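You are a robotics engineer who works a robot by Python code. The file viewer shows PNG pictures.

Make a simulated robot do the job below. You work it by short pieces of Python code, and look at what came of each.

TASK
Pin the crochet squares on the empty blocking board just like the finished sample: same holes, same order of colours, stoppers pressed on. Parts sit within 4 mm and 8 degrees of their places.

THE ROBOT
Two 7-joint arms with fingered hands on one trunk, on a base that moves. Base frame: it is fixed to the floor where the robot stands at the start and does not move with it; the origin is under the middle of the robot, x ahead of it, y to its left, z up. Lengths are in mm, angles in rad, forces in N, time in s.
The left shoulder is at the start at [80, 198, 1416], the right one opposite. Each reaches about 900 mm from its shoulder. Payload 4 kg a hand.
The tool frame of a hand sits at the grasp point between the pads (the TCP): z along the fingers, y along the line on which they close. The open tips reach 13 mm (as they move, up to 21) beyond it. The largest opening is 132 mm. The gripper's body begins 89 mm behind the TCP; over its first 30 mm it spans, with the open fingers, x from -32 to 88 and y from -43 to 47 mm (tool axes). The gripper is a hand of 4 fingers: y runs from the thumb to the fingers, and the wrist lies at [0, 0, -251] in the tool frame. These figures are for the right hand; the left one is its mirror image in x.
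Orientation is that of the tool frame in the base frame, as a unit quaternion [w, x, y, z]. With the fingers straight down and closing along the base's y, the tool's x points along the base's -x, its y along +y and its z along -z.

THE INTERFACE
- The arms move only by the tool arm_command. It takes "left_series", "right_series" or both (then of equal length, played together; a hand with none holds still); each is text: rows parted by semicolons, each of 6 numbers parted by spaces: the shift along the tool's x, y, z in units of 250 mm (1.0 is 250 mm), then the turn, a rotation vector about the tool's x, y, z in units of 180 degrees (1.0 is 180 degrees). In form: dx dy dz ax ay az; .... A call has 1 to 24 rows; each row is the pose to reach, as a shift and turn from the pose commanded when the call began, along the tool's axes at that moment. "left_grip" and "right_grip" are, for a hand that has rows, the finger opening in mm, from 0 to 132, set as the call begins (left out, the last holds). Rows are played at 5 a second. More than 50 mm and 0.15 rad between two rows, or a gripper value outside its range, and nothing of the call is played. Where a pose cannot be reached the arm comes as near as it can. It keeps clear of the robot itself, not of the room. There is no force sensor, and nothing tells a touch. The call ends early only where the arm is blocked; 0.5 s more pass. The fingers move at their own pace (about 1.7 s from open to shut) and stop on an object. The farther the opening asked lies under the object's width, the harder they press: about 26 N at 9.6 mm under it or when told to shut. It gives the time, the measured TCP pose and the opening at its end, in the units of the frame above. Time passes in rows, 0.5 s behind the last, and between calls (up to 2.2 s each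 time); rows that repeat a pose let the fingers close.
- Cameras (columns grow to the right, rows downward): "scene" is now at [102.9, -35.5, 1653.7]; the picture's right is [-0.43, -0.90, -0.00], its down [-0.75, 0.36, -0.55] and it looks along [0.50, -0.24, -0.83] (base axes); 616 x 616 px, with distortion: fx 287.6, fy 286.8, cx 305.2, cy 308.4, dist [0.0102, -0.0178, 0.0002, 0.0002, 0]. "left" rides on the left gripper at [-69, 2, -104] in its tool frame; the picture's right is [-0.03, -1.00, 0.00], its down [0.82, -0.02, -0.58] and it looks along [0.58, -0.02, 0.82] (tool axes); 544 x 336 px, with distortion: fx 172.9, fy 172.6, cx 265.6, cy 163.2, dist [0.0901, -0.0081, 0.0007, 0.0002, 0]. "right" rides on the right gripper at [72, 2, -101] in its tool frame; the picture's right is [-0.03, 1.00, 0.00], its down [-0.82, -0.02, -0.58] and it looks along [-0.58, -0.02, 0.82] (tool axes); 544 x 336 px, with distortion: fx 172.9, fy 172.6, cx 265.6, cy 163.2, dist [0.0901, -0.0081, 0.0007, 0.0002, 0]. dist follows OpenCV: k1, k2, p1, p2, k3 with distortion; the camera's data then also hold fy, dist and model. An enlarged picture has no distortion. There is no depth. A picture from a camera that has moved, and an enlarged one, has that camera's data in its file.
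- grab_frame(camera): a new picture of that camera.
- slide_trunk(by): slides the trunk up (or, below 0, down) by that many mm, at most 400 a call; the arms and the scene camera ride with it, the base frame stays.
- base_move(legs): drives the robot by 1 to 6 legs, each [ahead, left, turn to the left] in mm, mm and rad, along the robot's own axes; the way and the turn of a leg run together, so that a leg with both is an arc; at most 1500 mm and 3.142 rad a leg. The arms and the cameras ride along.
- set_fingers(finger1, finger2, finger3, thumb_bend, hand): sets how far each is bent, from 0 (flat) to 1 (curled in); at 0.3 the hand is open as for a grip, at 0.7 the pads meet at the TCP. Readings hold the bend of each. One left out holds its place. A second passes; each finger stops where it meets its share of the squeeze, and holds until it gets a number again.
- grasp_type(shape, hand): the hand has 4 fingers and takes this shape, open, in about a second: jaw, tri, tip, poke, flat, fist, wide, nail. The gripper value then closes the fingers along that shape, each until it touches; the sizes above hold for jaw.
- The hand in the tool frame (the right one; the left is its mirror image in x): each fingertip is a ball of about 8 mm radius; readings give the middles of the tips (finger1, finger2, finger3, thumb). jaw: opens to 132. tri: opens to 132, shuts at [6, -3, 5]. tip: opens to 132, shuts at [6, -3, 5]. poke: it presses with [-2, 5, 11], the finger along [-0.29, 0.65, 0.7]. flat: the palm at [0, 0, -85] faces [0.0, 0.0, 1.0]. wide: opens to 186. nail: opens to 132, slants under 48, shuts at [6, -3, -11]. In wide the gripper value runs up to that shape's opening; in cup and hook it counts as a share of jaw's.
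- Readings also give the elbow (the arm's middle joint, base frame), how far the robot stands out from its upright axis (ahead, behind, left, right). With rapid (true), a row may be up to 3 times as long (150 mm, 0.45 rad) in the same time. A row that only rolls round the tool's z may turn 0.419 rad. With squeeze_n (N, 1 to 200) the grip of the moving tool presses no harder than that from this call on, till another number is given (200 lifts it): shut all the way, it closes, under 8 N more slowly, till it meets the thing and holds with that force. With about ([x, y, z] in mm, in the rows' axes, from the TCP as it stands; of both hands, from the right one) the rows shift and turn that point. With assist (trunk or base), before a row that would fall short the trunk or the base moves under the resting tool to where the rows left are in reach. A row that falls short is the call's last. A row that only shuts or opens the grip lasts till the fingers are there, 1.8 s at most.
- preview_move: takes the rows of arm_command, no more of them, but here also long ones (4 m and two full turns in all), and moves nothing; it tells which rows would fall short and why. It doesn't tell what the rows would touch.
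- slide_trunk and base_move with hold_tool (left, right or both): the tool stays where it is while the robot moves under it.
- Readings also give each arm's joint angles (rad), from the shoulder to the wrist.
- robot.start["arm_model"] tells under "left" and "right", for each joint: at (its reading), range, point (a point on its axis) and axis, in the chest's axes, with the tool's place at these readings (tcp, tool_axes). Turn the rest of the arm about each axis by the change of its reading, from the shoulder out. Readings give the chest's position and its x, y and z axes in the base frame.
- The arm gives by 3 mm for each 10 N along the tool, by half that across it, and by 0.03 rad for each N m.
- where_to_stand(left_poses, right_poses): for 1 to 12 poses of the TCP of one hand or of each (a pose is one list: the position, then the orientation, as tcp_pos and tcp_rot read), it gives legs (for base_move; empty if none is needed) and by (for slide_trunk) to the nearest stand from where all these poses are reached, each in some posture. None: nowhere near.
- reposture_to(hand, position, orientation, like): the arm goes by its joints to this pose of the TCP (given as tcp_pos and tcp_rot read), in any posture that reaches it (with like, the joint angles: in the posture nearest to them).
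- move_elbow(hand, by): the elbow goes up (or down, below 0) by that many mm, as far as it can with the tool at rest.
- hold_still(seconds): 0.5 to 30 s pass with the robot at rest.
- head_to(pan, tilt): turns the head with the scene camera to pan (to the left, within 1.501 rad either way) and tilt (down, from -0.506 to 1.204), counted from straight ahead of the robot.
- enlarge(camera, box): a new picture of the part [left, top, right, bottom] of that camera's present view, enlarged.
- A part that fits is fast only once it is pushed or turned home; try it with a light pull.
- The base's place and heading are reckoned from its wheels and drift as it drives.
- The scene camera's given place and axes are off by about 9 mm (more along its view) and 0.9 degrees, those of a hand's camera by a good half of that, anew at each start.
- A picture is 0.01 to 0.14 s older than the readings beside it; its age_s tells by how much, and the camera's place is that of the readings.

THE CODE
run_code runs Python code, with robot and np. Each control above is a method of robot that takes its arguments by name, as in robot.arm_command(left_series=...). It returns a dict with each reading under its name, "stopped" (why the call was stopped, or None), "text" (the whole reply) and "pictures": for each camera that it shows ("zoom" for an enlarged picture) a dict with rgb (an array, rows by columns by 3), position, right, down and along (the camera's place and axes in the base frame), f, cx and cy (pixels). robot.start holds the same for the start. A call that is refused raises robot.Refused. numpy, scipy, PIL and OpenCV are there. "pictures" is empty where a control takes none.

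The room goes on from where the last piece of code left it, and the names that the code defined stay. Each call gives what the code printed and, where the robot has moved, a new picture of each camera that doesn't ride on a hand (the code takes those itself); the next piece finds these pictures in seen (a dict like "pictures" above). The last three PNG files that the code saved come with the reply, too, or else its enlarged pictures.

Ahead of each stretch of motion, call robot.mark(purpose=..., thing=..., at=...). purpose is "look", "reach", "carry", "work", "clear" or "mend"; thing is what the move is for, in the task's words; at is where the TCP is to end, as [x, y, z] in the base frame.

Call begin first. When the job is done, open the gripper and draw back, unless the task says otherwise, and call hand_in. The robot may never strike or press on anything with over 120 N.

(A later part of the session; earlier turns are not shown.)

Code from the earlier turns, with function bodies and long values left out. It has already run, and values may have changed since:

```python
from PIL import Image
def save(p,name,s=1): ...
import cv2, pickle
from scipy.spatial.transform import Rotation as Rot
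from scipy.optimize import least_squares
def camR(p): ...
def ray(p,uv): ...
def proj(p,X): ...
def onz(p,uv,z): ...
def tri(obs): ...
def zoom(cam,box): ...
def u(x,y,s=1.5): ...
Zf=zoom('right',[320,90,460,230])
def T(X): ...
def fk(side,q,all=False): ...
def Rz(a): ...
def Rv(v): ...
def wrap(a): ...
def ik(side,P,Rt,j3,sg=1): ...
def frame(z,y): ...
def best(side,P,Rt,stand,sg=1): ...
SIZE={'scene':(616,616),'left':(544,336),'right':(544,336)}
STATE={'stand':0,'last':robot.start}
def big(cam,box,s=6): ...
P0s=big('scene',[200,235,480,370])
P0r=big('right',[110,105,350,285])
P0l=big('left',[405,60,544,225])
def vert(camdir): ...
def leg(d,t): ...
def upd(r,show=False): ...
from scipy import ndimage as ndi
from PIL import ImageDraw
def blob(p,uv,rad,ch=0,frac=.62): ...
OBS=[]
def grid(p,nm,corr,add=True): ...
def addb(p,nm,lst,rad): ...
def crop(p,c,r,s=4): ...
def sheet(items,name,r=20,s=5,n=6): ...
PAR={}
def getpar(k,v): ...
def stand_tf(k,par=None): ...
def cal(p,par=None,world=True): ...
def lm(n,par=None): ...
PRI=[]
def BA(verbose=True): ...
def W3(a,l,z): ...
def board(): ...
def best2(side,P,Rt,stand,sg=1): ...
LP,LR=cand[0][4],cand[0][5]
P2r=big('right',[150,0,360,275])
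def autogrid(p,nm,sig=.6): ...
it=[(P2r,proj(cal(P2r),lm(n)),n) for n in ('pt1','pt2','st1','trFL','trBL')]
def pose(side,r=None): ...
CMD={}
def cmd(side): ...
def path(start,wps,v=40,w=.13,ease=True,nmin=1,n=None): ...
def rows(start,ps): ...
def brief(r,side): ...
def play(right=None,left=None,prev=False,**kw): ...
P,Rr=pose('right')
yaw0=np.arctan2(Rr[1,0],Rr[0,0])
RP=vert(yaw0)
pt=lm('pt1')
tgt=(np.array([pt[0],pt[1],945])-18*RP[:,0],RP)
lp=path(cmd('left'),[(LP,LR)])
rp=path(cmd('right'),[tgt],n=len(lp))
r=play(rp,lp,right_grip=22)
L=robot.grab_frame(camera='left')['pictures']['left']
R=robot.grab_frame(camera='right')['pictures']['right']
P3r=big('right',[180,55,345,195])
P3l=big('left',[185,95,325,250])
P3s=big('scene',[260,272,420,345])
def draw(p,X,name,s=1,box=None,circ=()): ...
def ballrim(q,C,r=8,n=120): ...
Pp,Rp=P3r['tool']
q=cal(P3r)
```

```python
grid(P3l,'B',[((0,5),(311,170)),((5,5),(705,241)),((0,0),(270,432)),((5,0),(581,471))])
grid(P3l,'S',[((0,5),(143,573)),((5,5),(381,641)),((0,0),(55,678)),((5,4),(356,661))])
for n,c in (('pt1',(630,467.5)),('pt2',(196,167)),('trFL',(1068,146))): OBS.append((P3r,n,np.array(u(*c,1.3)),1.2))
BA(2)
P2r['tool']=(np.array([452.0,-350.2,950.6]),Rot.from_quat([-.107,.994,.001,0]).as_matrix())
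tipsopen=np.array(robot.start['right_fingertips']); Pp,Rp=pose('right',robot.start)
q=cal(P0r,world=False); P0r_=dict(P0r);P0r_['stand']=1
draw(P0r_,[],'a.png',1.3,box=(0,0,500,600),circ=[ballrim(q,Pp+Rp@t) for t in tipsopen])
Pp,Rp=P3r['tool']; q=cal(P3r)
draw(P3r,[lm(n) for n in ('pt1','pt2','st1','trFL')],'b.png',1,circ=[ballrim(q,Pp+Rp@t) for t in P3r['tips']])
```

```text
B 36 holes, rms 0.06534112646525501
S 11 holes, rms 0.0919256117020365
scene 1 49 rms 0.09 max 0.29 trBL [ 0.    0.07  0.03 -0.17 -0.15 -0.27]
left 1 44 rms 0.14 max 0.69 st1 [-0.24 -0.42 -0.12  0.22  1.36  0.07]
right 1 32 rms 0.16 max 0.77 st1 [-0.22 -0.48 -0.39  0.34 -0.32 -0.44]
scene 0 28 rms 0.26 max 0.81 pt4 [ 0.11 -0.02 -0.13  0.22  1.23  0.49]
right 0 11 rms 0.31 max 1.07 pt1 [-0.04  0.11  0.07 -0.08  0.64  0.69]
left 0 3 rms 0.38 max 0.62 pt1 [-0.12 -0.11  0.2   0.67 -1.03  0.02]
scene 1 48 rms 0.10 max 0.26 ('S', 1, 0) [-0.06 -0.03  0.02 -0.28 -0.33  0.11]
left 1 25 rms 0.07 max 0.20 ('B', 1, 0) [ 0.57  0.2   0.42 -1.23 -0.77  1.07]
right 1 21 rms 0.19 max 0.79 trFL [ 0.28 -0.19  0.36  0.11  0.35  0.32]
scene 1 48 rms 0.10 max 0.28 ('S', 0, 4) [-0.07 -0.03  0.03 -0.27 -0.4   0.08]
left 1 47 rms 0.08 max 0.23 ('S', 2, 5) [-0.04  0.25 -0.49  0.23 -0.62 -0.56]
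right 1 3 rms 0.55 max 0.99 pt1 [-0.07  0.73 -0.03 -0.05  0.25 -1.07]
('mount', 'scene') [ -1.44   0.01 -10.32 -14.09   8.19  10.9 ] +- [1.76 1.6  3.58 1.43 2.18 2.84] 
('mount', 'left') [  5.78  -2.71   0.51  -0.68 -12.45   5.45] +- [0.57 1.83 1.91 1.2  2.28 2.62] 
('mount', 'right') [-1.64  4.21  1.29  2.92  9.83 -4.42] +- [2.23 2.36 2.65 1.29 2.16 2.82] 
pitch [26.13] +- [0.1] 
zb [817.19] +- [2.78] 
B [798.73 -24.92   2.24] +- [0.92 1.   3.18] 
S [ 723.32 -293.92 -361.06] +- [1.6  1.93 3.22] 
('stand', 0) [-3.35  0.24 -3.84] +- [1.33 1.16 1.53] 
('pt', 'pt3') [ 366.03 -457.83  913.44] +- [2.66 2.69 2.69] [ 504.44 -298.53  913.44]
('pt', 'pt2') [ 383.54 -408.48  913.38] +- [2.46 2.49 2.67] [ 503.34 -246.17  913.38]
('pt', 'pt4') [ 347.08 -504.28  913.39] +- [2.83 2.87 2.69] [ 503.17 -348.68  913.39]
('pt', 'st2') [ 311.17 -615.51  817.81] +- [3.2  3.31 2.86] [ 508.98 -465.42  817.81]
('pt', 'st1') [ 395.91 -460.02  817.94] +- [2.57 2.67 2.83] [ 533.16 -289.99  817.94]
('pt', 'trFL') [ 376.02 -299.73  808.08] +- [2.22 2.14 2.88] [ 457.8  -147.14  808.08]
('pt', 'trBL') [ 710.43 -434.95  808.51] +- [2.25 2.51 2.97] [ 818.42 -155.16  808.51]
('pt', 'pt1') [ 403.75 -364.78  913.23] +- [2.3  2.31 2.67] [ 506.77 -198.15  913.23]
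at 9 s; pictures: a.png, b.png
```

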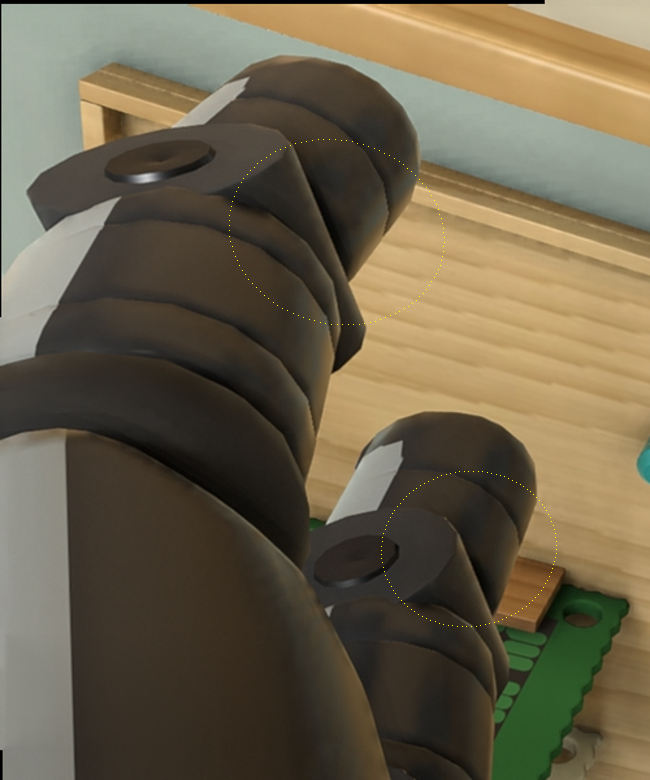

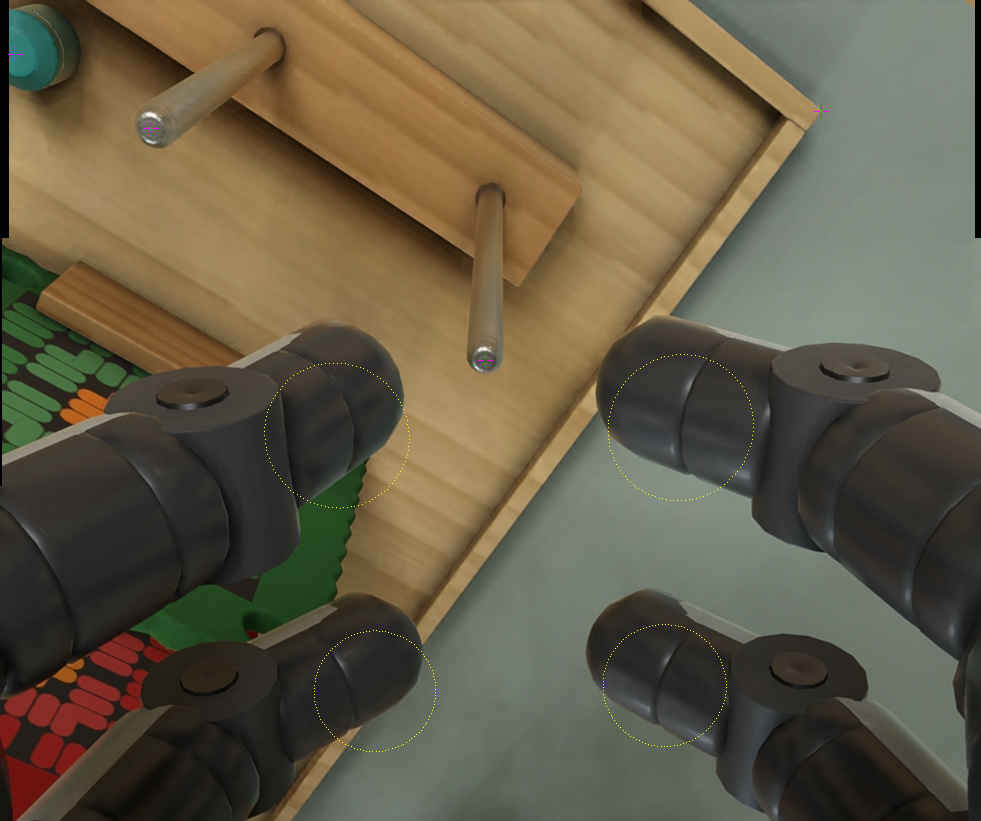

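```python
def edge_radial(p,c,r0,angs,span=14):
    im=cv2.GaussianBlur(p['rgb'].astype(np.float32),(0,0),1.); out=[]
    for a in np.radians(angs):
        d=np.array([np.cos(a),-np.sin(a)]); t=np.arange(r0-span,r0+span,.25); pts=np.array(c)+t[:,None]*d
        v=np.stack([ndi.map_coordinates(im[...,k],[pts[:,1],pts[:,0]],order=1) for k in range(3)],1)
        g=np.linalg.norm(np.gradient(v,axis=0),axis=1); out.append(pts[g.argmax()])
    return np.array(out)
SIL=[]
for p,c,r0,an,tip in [(P3r,(332,392),71,range(-30,111,10),(18,-19,5)),(P3r,(668,387),71,range(80,221,10),(18,19,5)),(P3r,(364,651),58,range(-30,111,10),(-18,-19,5)),(P3r,(645,648),58,range(80,221,10),(-18,19,5)),
      (P0r,(243,117),76,range(-10,121,10),(18,-74,5)),(P0r,(347,378),63,range(0,121,10),(-18,-74,5))]:
    SIL.append((p,edge_radial(p,c,r0,list(an)),np.array(tip,float)))
Zf.update(cam='right',stand=0)
SIL.append((Zf,edge_radial(Zf,u(376,112),32,list(range(80,201,10)),8),np.array([18,74,5.])))
SIL.append((Zf,edge_radial(Zf,u(317,272),26,list(range(70,191,10)),7),np.array([-18,74,5.])))
P0r['tool']=Zf['tool']=pose('right',robot.start)
ims=[]
for p,e,t in SIL:
    c=e.mean(0); im,o=crop(p,c,100,1); d=ImageDraw.Draw(im)
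    for x in e-o: d.ellipse([x[0]-1,x[1]-1,x[0]+1,x[1]+1],fill=(255,255,0))
    ims.append(np.array(im))
save(np.vstack([np.hstack(ims[:4]),np.hstack(ims[4:])]),'a.png',1.4)
for p,e,t in SIL:
    Pp,Rp=p['tool']; q=dict(p); m=PAR[('mount','right')]; Rc=camR(p); q.update(zip(('right','down','along'),(Rc@Rv(m[3:])).T))
    d=ray(q,e)@Rp; C0=Rp.T@(p['position']-Pp)
    s=least_squares(lambda x:np.linalg.norm(np.cross(x-C0,d),axis=1)-8,t,loss='soft_l1',f_scale=.1)
    dd_=(s.x-C0)/np.linalg.norm(s.x-C0); X=C0+dd_*np.linalg.norm(t-C0)
    print(t,'cam',C0,'fit',s.x,'rms %.2f'%np.std(s.fun),'at nominal range',X-t)
```

```text
[ 18. -19.   5.] cam [  71.32    2.03 -101.51] fit [ 75.65   8.28 -99.02] rms 0.00 at nominal range [118.79 115.5  -68.83]
[18. 19.  5.] cam [  71.32    2.03 -101.51] fit [ 74.93  -4.79 -99.38] rms 0.00 at nominal range [ 107.6  -119.43  -74.38]
[-18. -19.   5.] cam [  71.32    2.03 -101.51] fit [ 148.74   22.13 -207.13] rms 0.09 at nominal range [ 171.48   42.36 -218.59]
[-18.  19.   5.] cam [  71.32    2.03 -101.51] fit [-8.58 19.04  7.32] rms 0.12 at nominal range [7.1  0.54 5.49]
[ 18. -74.   5.] cam [  73.1     0.8  -101.85] fit [ 77.63   5.54 -97.26] rms 0.00 at nominal range [135.16 158.65 -25.54]
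[-18. -74.   5.] cam [  73.1     0.8  -101.85] fit [ 77.36   4.86 -96.43] rms 0.00 at nominal range [175.66 155.53   1.07]
[18. 74.  5.] cam [  73.1     0.8  -101.85] fit [ 76.19  -4.99 -97.28] rms 0.00 at nominal range [ 109.39 -175.09  -26.35]
[-18.  74.   5.] cam [  73.1     0.8  -101.85] fit [ 76.61  -4.06 -96.55] rms 0.00 at nominal range [ 160.42 -169.41   -1.91]
at 9 s; pictures: a.png
```

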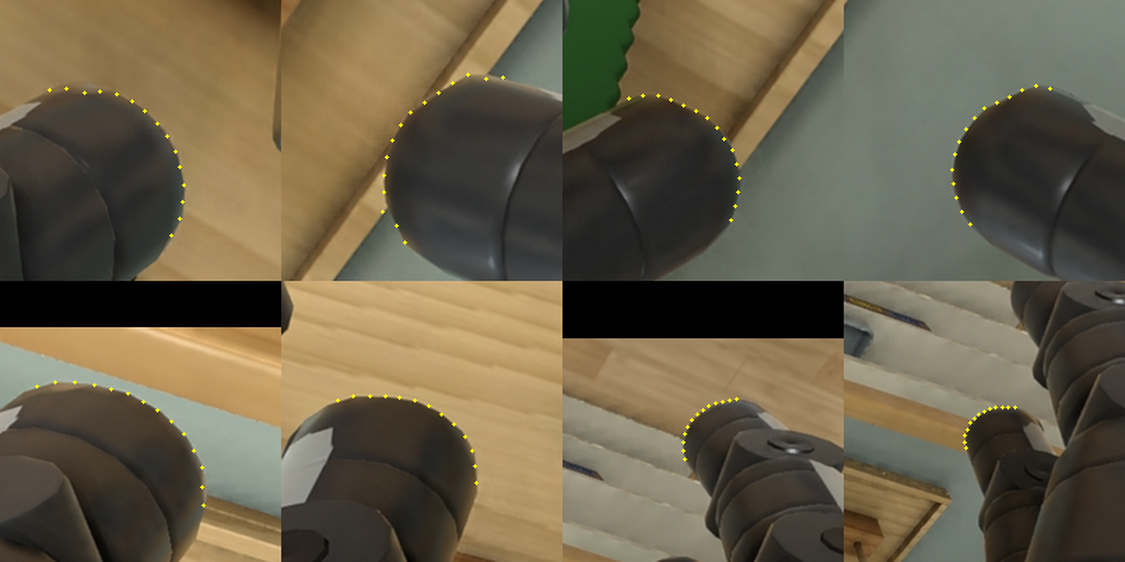

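```python
Rct=np.mean([p['tool'][1].T@camR(p) for p in (P3r,P0r)],0); u_,_,vt=np.linalg.svd(Rct); Rct=u_@vt; print(Rct.T*100)
Ct=np.array([72.2,1.6,-101.4])
def silres(m,rad=8,dz=0):
    out=[]
    for p,e,t in SIL:
        n=(e-[p['cx'],p['cy']])/p['f']; d=np.c_[n,np.ones(len(n))]; d/=np.linalg.norm(d,axis=1)[:,None]; d=d@(Rct@Rv(m[3:])).T
        v=t+[0,0,dz]-(Ct+Rct@m[:3]); D=np.linalg.norm(v)
        out.append(np.arccos(d@v/D)*D-np.arcsin(rad/D)*D)
    return out
m=PAR[('mount','right')].copy()
s=least_squares(lambda x:np.concatenate(silres(np.r_[x[:3],m[3:]],x[3])),np.r_[m[:3],8],loss='soft_l1',f_scale=.2); print(s.x,np.std(s.fun),[round(x.mean(),2) for x in silres(np.r_[s.x[:3],m[3:]],s.x[3])])
s=least_squares(lambda x:np.r_[np.concatenate(silres(x[:6],x[6])),(x[3:6]-m[3:])/.02],np.r_[m,8],loss='soft_l1',f_scale=.2); print(s.x*[1,1,1,1e3,1e3,1e3,1],np.std(s.fun))
```

```text
[[ -2.76  99.96   0.09]
 [-81.61  -2.2  -57.74]
 [-57.72  -1.66  81.64]]
[0.22 9.92 0.36 8.12] 0.34724750943741906 [np.float64(0.1), np.float64(-0.05), np.float64(-0.19), np.float64(-0.13), np.float64(0.49), np.float64(0.07), np.float64(-0.02), np.float64(-0.22)]
[ -0.    12.77   0.49  24.23  12.57 -10.05   8.03] 0.22217638421231883
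at 9 s; pictures: none, as the robot has not moved
```

```python
PRI.clear(); PRI.append(lambda par: np.array([x.mean() for x in silres(par[('mount','right')],8.1)]+[np.polyfit(np.linspace(-1,1,len(x)),x,1)[0] for x in silres(par[('mount','right')],8.1)])/.3)
for p,n,c in [(P3r,'pb1',(490,198)),(P3r,'pb2',(269,46)),(P0s,'pb1',(923,621.5)),(P0s,'pb2',(1014.5,615.5)),(P0s,'pb3',(1105.5,609)),(P0s,'pb4',(1195.5,602.5)),(P0r,'pb1',(1191,545)),(P0r,'pb2',(1077,513)),(P0r,'pb3',(957,480)),(P0r,'pb4',(831,444)),(P0l,'pb1',(277,562)),(P0l,'pb2',(381,608)),(P0l,'pb3',(478,652)),(P0l,'pb4',(571,693))]:
    OBS.append((p,n,np.array(c,float),2.))
BA(2); print(PRI[0](PAR))
```

```text
scene 1 49 rms 0.09 max 0.31 trBL [ 0.02  0.08  0.13 -0.26 -0.12 -0.23]
left 1 44 rms 0.14 max 0.67 st1 [-0.26 -0.45 -0.05  0.05  1.16 -0.3 ]
right 1 32 rms 0.17 max 0.81 st1 [-0.2  -0.63 -0.24  0.42 -0.48  0.08]
scene 0 32 rms 0.38 max 1.23 pb3 [ 0.09 -0.02 -0.07  0.09  1.01  0.24]
right 0 15 rms 0.40 max 1.13 pt1 [-0.05  0.03  0.09 -0.03  0.65  0.61]
left 0 7 rms 0.37 max 0.72 pt1 [-0.12 -0.16  0.25  0.83 -1.27 -0.06]
scene 1 48 rms 0.10 max 0.28 ('S', 1, 0) [-0.06 -0.04 -0.06 -0.17 -0.28  0.15]
left 1 25 rms 0.07 max 0.20 ('B', 1, 0) [ 0.52  0.33  0.26 -1.29 -0.76  0.88]
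right 1 21 rms 0.19 max 0.76 trFL [ 0.3  -0.17  0.27  0.03  0.18  0.79]
scene 1 48 rms 0.10 max 0.28 ('S', 0, 4) [-0.06 -0.04 -0.05 -0.16 -0.35  0.12]
left 1 47 rms 0.08 max 0.24 ('S', 2, 5) [ 0.01  0.27 -0.53  0.31 -0.06 -0.24]
right 1 5 rms 0.48 max 1.11 pt1 [-0.15  0.92 -0.05 -0.24  0.2  -0.97]
('mount', 'scene') [ -1.49  -2.4   -9.2  -14.03   6.03   7.35] +- [1.09 1.07 0.85 1.43 1.5  1.31] 
('mount', 'left') [ 5.04  0.1  -2.15 -0.64 -9.88  2.4 ] +- [0.48 0.59 0.57 1.2  1.23 1.32] 
('mount', 'right') [-0.01  9.92  0.41  3.05 12.37 -8.32] +- [0.25 0.22 0.37 1.27 1.36 1.26] 
pitch [25.97] +- [0.03] 
zb [822.73] +- [0.58] 
B [798.5  -22.96   6.4 ] +- [0.43 0.39 1.  ] 
S [ 724.68 -290.6  -356.9 ] +- [0.41 0.36 1.09] 
('stand', 0) [-1.46  0.53 -4.28] +- [0.9  0.78 1.49] 
('pt', 'pt3') [ 370.31 -455.    918.39] +- [0.63 0.56 0.65] [ 507.44 -294.37  918.39]
('pt', 'pt2') [ 387.47 -405.83  918.37] +- [0.41 0.42 0.59] [ 506.09 -242.31  918.37]
('pt', 'pt4') [ 351.66 -501.28  918.34] +- [0.66 0.61 0.68] [ 506.4  -344.25  918.34]
('pt', 'st2') [ 316.39 -612.06  823.31] +- [0.73 0.82 0.88] [ 512.65 -460.34  823.31]
('pt', 'st1') [ 399.96 -456.99  823.57] +- [0.46 0.51 0.74] [ 535.88 -285.72  823.57]
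('pt', 'trFL') [ 379.54 -297.78  813.61] +- [0.4  0.43 0.87] [ 460.4  -144.07  813.61]
('pt', 'trBL') [ 712.44 -430.8   814.12] +- [1.1  0.6  1.15] [ 818.83 -150.58  814.12]
('pt', 'pt1') [ 407.37 -362.33  918.24] +- [0.39 0.38 0.56] [ 509.29 -194.58  918.24]
('pt', 'pb4') [ 351.54 -501.46  826.87] +- [0.75 0.79 0.96] [ 506.35 -344.47  826.87]
('pt', 'pb3') [ 369.96 -455.07  826.85] +- [0.73 0.74 0.91] [ 507.14 -294.55  826.85]
('pt', 'pb1') [ 407.   -362.39  826.84] +- [0.54 0.51 0.82] [ 508.96 -194.77  826.84]
('pt', 'pb2') [ 388.58 -408.69  826.8 ] +- [0.53 0.54 0.86] [ 508.13 -244.59  826.8 ]
[ 0.2   0.08 -0.39 -0.54  1.09 -0.01  0.55 -0.4   0.47 -0.85  0.06  0.35  0.74 -1.09 -0.16  1.91]
at 9 s; pictures: none, as the robot has not moved
```

```python
def pinat(k,z):
    a,b=lm('pt%d'%k),lm('pb%d'%k); return a+(b-a)*(z-a[2])/(b[2]-a[2])
G=pinat(1,900); tgt=(G-RP@[18,0,5],RP); print(tgt[0])
robot.mark(purpose='reach',thing='first pin',at=list(map(float,tgt[0])))
r=play(path(cmd('right'),[tgt],v=18),right_grip=16)
def shot(cam,box,s=6):
    p=big(cam,box,s); 
    if cam!='scene': p['tool']=pose(cam)
    return p
def toolcam(p):
    """right-hand picture with its pose in the tool frame"""
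    m=PAR[('mount','right')]; q=dict(p); Rn=Rct@Rv(m[3:]); q.update(position=Ct+Rct@m[:3],right=Rn[:,0],down=Rn[:,1],along=Rn[:,2],_R=Rn); return q
def drawq(q,X,name,s=1,box=None,circ=(),lines=()):
    im=Image.fromarray(q['rgb'])
    if box: box=[int(b) for b in box]; im=im.crop(box); o=np.array(box[:2])
    else: o=np.zeros(2)
    im=im.resize((int(im.width*s),int(im.height*s)),Image.BICUBIC); d=ImageDraw.Draw(im)
    for x in X:
        c=(proj(q,x)-o+.5)*s-.5
        for a,b in ((-7,-2),(2,7)): d.line([c[0]+a,c[1],c[0]+b,c[1]],fill=(255,0,255)); d.line([c[0],c[1]+a,c[0],c[1]+b],fill=(255,0,255))
    for pts in circ:
        for c in (proj(q,pts)-o+.5)*s-.5: d.point([round(c[0]),round(c[1])],fill=(255,255,0))
    if name: im.save(name)
    return im
P4r=shot('right',[220,80,310,185]); q=toolcam(P4r)
drawq(q,[np.array([18,0,-13.3]),np.array([18,0,78.])],'a.png',1.5,circ=[ballrim(q,np.array(t)) for t in r['right_fingertips']]); print(r['right_fingertips'])
```

```text
[ 424.89 -358.51  905.  ]
right t=9.7 tcp [ 425.2 -358.2  903.1] grip 15.6 q [ 1.35 -0.74  1.12  1.51  2.2   2.45 -0.72] | off cmd [ 0.31  0.31 -1.9 ] mm [3.76 2.42 0.  ] mrad
[[18.6, 14.4, 5.2], [-17.5, 15.3, 5.4], [-17.7, -15.1, 4.7], [18.7, -15.8, 4.9]]
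at 10 s; pictures: scene, a.png
```

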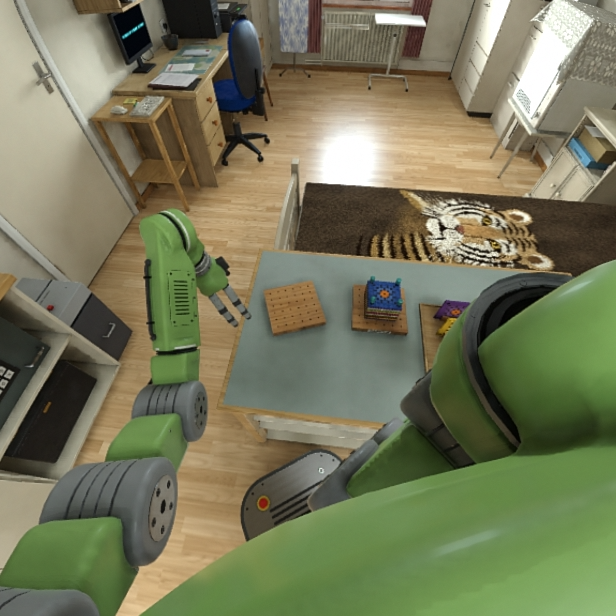

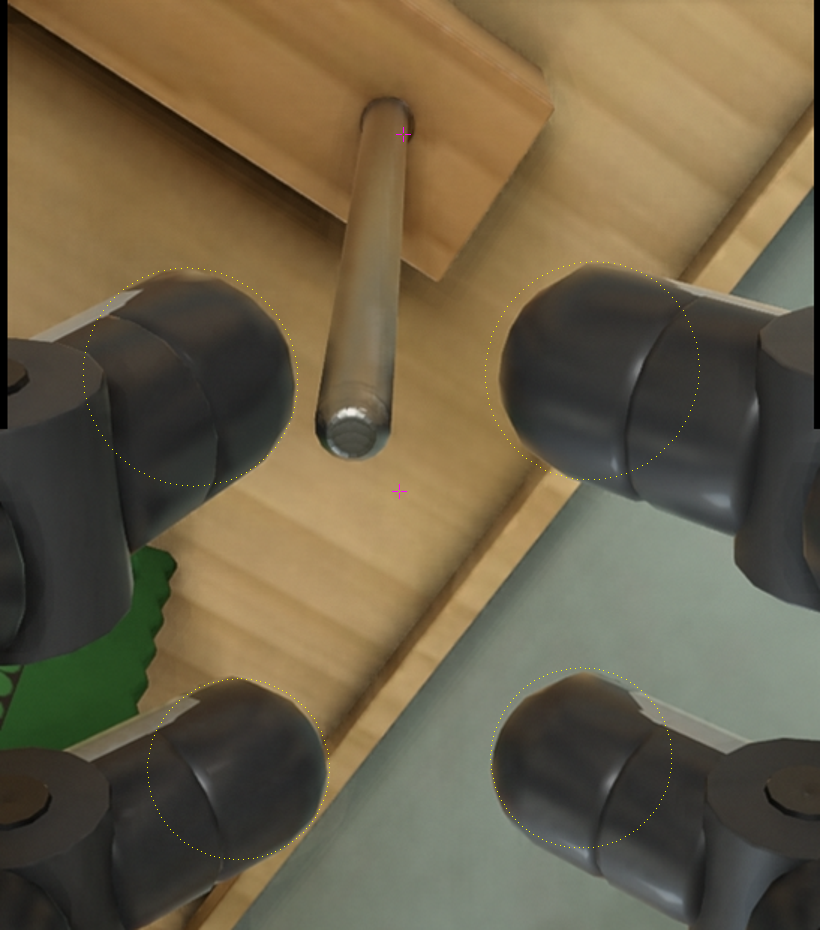

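```python
top=np.array(u(351,436));bas=np.array(u(387,123))
for z in (-15,-13.3,-10): print('top',onz(q,top,z))
for z in (76.3,78): print('base',onz(q,bas,z))
qq=cal(P4r); print(onz(qq,top,918.2),lm('pt1'),onz(qq,bas,826.8),lm('pb1'))
Pp,Rp=P4r['tool']; print('cam in tool',Rp.T@(P4r['position']-Pp), Rot.from_matrix(Rct.T@Rp.T@camR(P4r)).as_rotvec()*1e3)
print(robot.grab_frame(camera='right')['text'])
P4b=shot('right',[130,10,345,150]); qq=cal(P4b)
drawq(qq,[lm(n) for n in ('pt1','pb1','pt2','pb2','pt3','pb3','st1','trFL')],'a.png',1)
```

```text
top [ 22.74  -2.98 -15.  ]
top [ 21.98  -3.06 -13.3 ]
top [ 20.5   -3.22 -10.  ]
base [19.68 -1.8  76.3 ]
base [19.26 -1.83 78.  ]
[ 403.61 -364.74  918.2 ] [ 407.37 -362.33  918.24] [ 406.03 -362.72  826.8 ] [ 407.   -362.39  826.84]
cam in tool [  72.06    2.99 -101.88] [ 0.77 -1.22 -0.4 ]
taken
at 10 s; pictures: a.png
```

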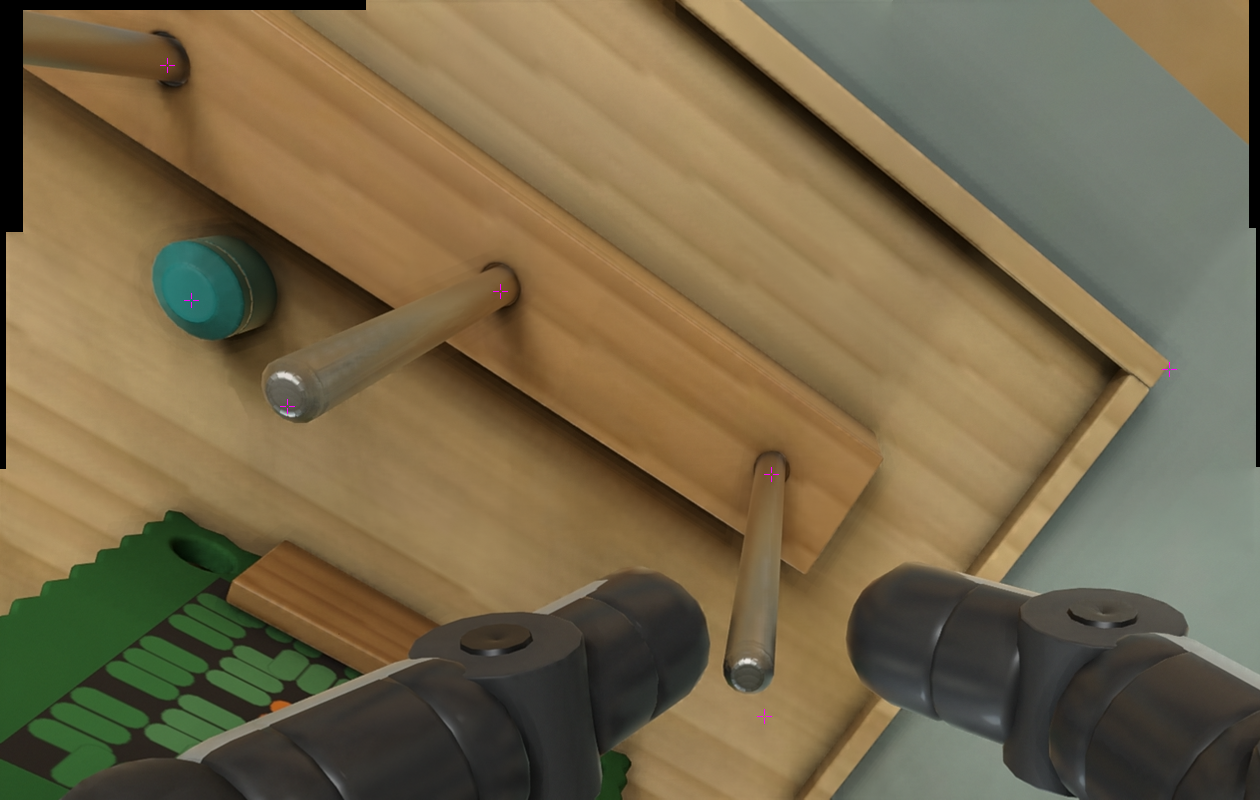

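```python
P,Rm=cmd('right'); tgt=(P+Rm@[3.3,-2.3,0],Rm)
r=play([tgt])
r=play([tgt],right_grip=0,squeeze_n=22); print(r['right_fingertips'],r['right_bend'])
P5r=shot('right',[220,80,310,185]); q=toolcam(P5r)
drawq(q,[np.array([18,0,-14]),np.array([18,0,77.])],'a.png',1.2)
```

```text
right t=10.3 tcp [ 422.5 -359.5  903. ] grip 15.6 q [ 1.36 -0.73  1.13  1.51  2.2   2.45 -0.73] | off cmd [ 0.35  1.96 -2.  ] mm [1.99 0.21 0.  ] mrad
right t=11.4 tcp [ 422.5 -359.2  902.9] grip 1.4 q [ 1.36 -0.73  1.13  1.51  2.2   2.45 -0.73] | off cmd [ 0.35  2.26 -2.1 ] mm [1.99 0.21 0.  ] mrad
[[18.3, 6.3, 5.8], [-17.8, 4.6, 4.2], [-17.9, -5.4, 3.8], [17.8, -7.8, 3.3]] [0.71, 0.72, 0.72, 0.69]
at 11 s; pictures: scene, a.png
```

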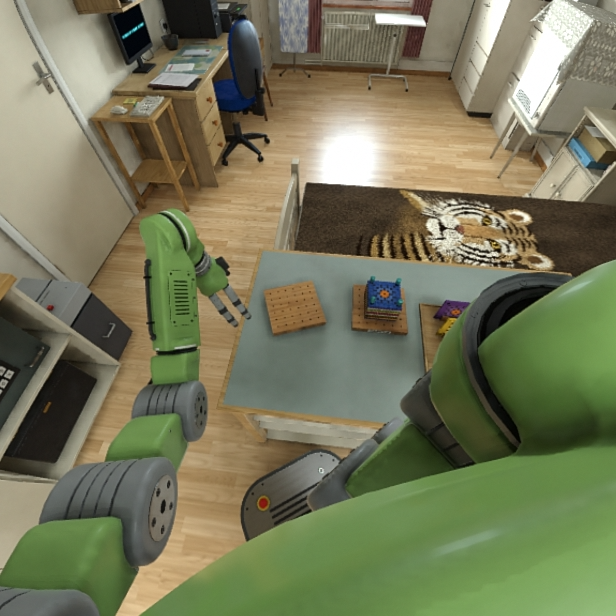

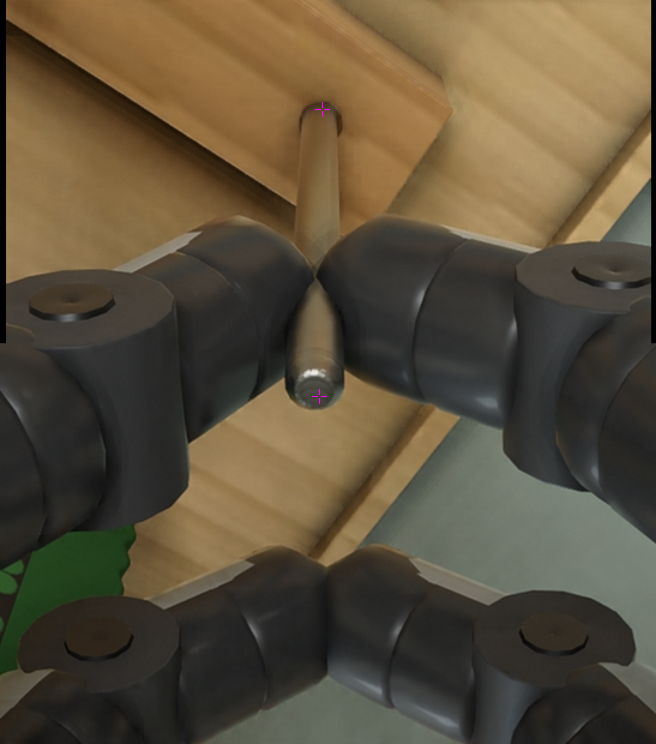

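```python
BC,BD,BL=board()
RB=vert(np.radians(-92))
def hole(i,j): return lm(('B',i,j))
P,Rm=cmd('right'); H=hole(4,1); tg=(np.r_[H[:2],935]-18*RB[:,0],RB)
up=[(P+[0,0,z],Rm) for z in (8,22,40)]
mid=(W3(600,60,950),vert(np.radians(-128)))
ps=up+path(up[-1],[mid,(tg[0]+[-12,-8,12],RB),tg],v=45,w=.13); print(len(ps))
_=play(ps,prev=True)
```

```text
17
right hand would fall short: row 7, 8, 9, 10, 11, 12, 13, 14, 15, 16, 17 (row 7: the arm would meet the robot's body; short by 40.0 mm and 0.105 rad; another posture of the arm reaches the last pose; with assist the robot looks for a place from which the rows are in reach)
right fingertips at the last pose, as now bent (base frame): [[831.0, -61.0, 929.0], [834.0, -25.0, 930.0], [844.0, -25.0, 930.0], [846.0, -61.0, 930.0]]
at 11 s; pictures: scene
```

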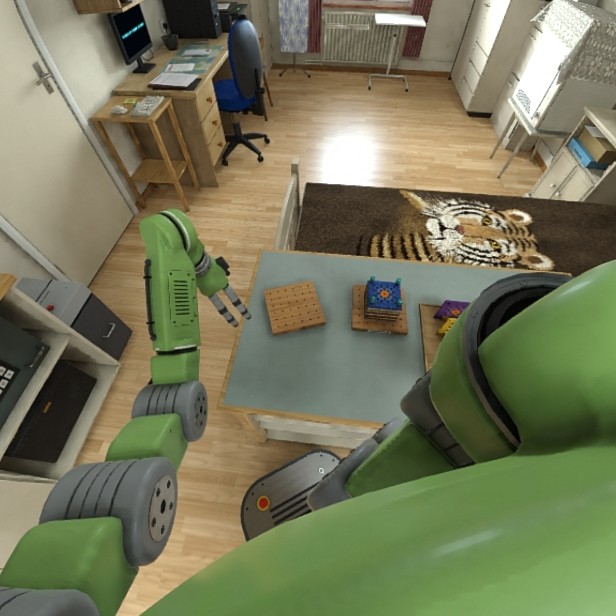

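```python
def shoulder(r=None):
    r=r or STATE['last']; return np.array(r['chest position'])+np.array(r['chest axes']).T@[77.7,-196,0]
SH=shoulder(); print(SH)
def pol(hd,r,z,yaw): hd=np.radians(hd); return (np.array([SH[0]+r*np.cos(hd),SH[1]+r*np.sin(hd),z]),vert(np.radians(yaw)))
arc=[pol(-55,305,948,-158),pol(-40,325,950,-142),pol(-25,340,950,-127),pol(-8,380,950,-109)]
print([T(a[0]) for a in arc])
ps=up+path(up[-1],arc+[(tg[0]+[-14,-3,10],RB),tg],v=45,w=.13); print(len(ps))
_=play(ps,prev=True)
```

```text
[ 304.02  -99.55 1356.37]
[array([ 571.65, -157.13,  948.  ]), array([626.38, -92.63, 950.  ]), array([658.63, -10.69, 950.  ]), array([690.21,  98.37, 950.  ])]
17
every row is in reach
right fingertips at the last pose, as now bent (base frame): [[831.0, -61.0, 929.0], [834.0, -25.0, 930.0], [844.0, -25.0, 930.0], [846.0, -61.0, 930.0]]
at 11 s; pictures: scene
```

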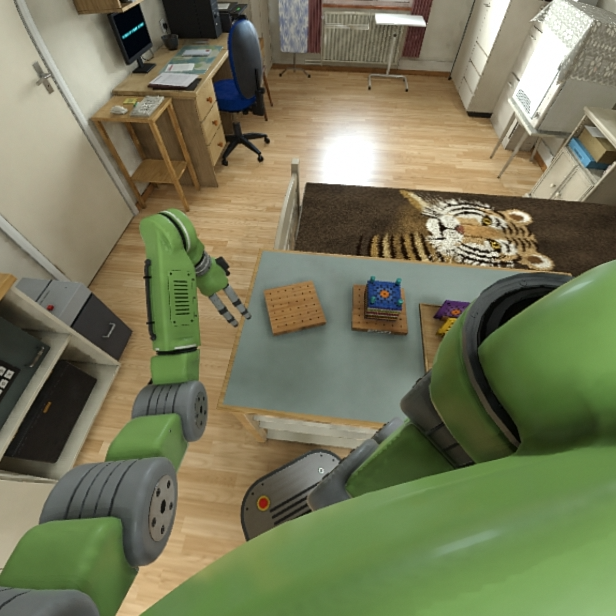

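```python
robot.mark(purpose='carry',thing='first pin',at=list(map(float,tg[0])))
r=play(ps); print(r['right_fingertips'])
def around(cam,X,half,s=6):
    """sharp picture about the points X (frame of the reference stand)"""
    g=robot.grab_frame(camera=cam)['pictures'][cam]; g.update(cam=cam,stand=STATE['stand'])
    uv=proj(cal(g),np.array(X).reshape(-1,3)); lo=uv.min(0)-half; hi=uv.max(0)+half
    return shot(cam,[max(lo[0],0),max(lo[1],0),min(hi[0],SIZE[cam][0]),min(hi[1],SIZE[cam][1])],s)
corn=[hole(i,j) for i in (0,5) for j in (0,5)]+[H+[0,0,110]]
Vs=around('scene',corn,8); Vl=around('left',corn,8); Vr=around('right',corn,8)
save(Vs,'a.png',1.5);save(Vl,'b.png',1.3);save(Vr,'c.png')
```

```text
right t=15.5 tcp [836.1 -43.8 933.1] grip 0.0 q [ 0.11  0.39  0.68  0.73  2.33  2.26 -0.67] | off cmd [-2.23 -0.12 -1.9 ] mm [ 1.49  4.22 -1.86] mrad
[[18.1, 3.2, 2.9], [-17.8, 4.6, 4.2], [-17.9, -5.4, 3.8], [17.9, -3.6, 2.8]]
at 15 s; pictures: scene, a.png, b.png, c.png
```

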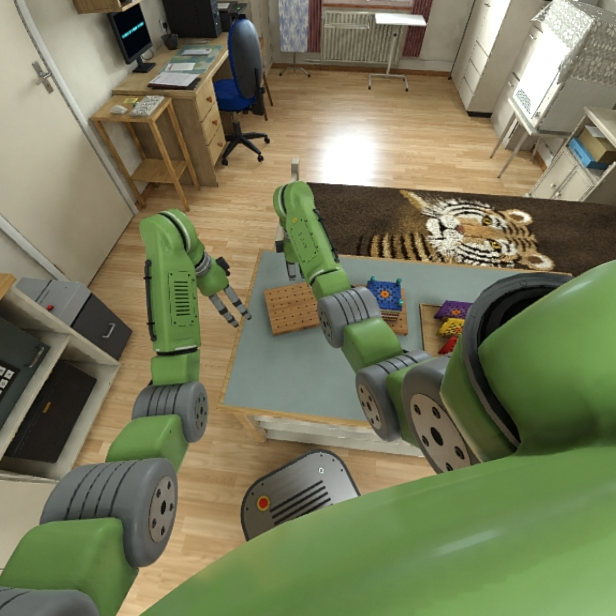

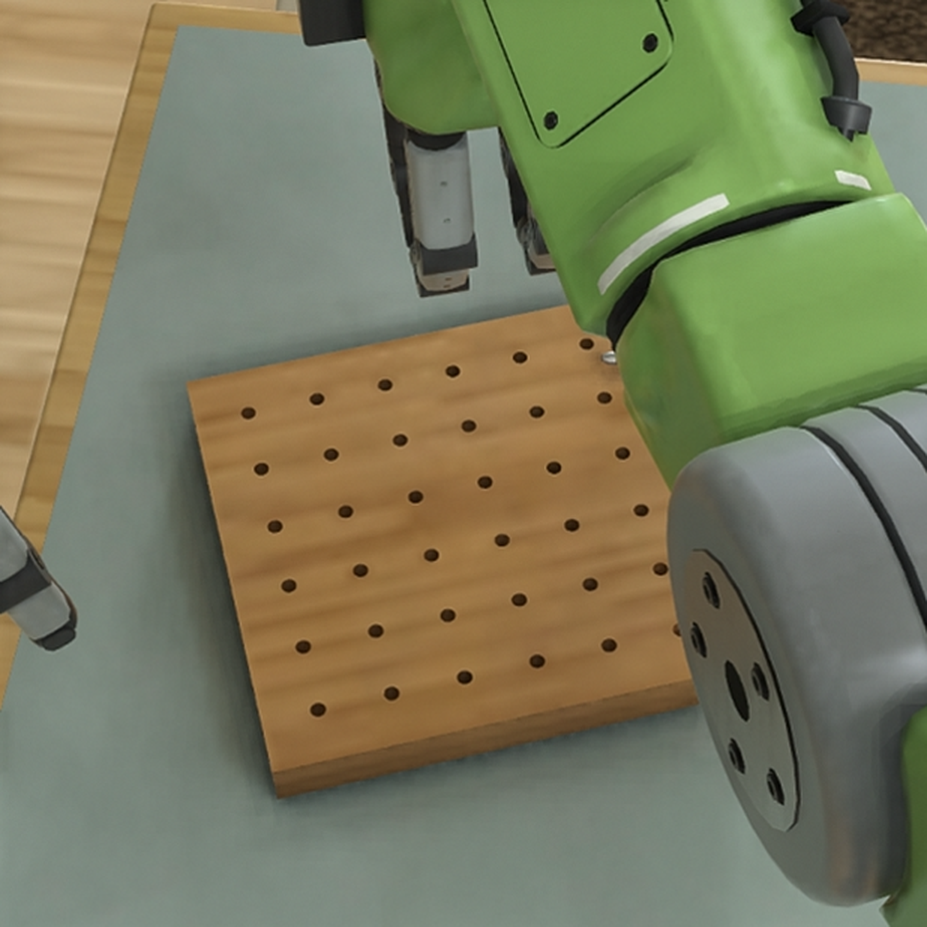

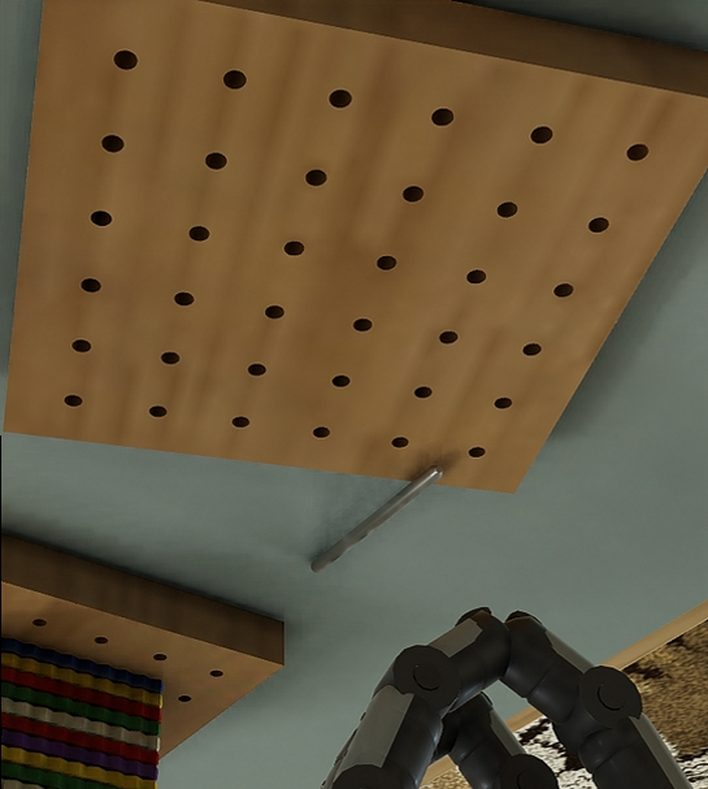

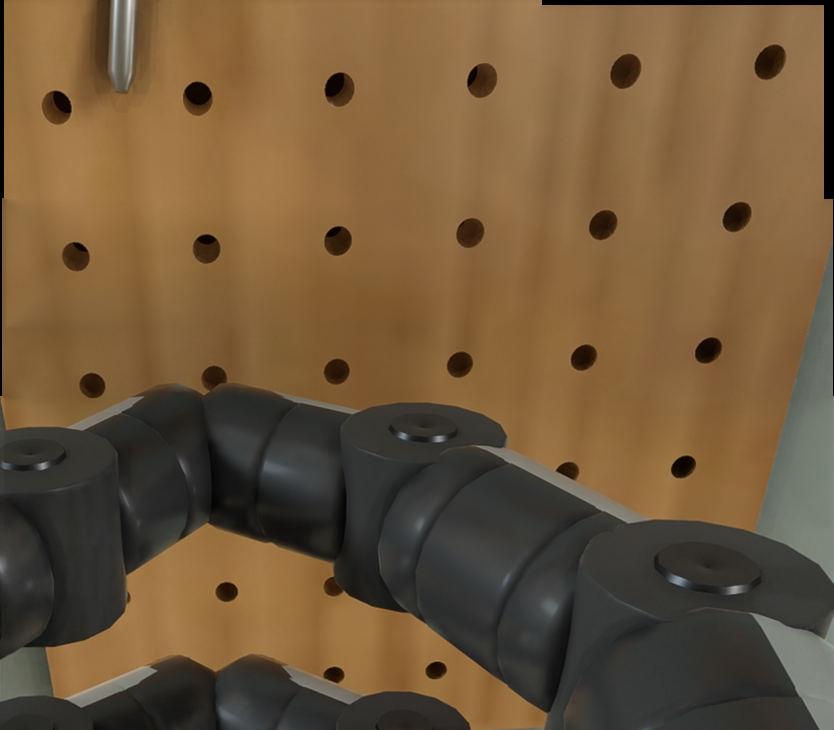

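```python
for p in (Vs,Vl): autogrid(p,'B')
Vr2=shot('right',[225,0,330,70]); save(Vr2,'a.png',1.3)
R=robot.grab_frame(camera='right')['pictures']['right'];save(R,'R.png',2)
Vl2=shot('left',[215,160,306,250]); save(Vl2,'b.png',2)
```

```text
scene B 34 of 34 shift [ 0.48 -0.26]
left B 36 of 36 shift [-0.21 -0.38]
at 15 s; pictures: a.png, R.png, b.png
```

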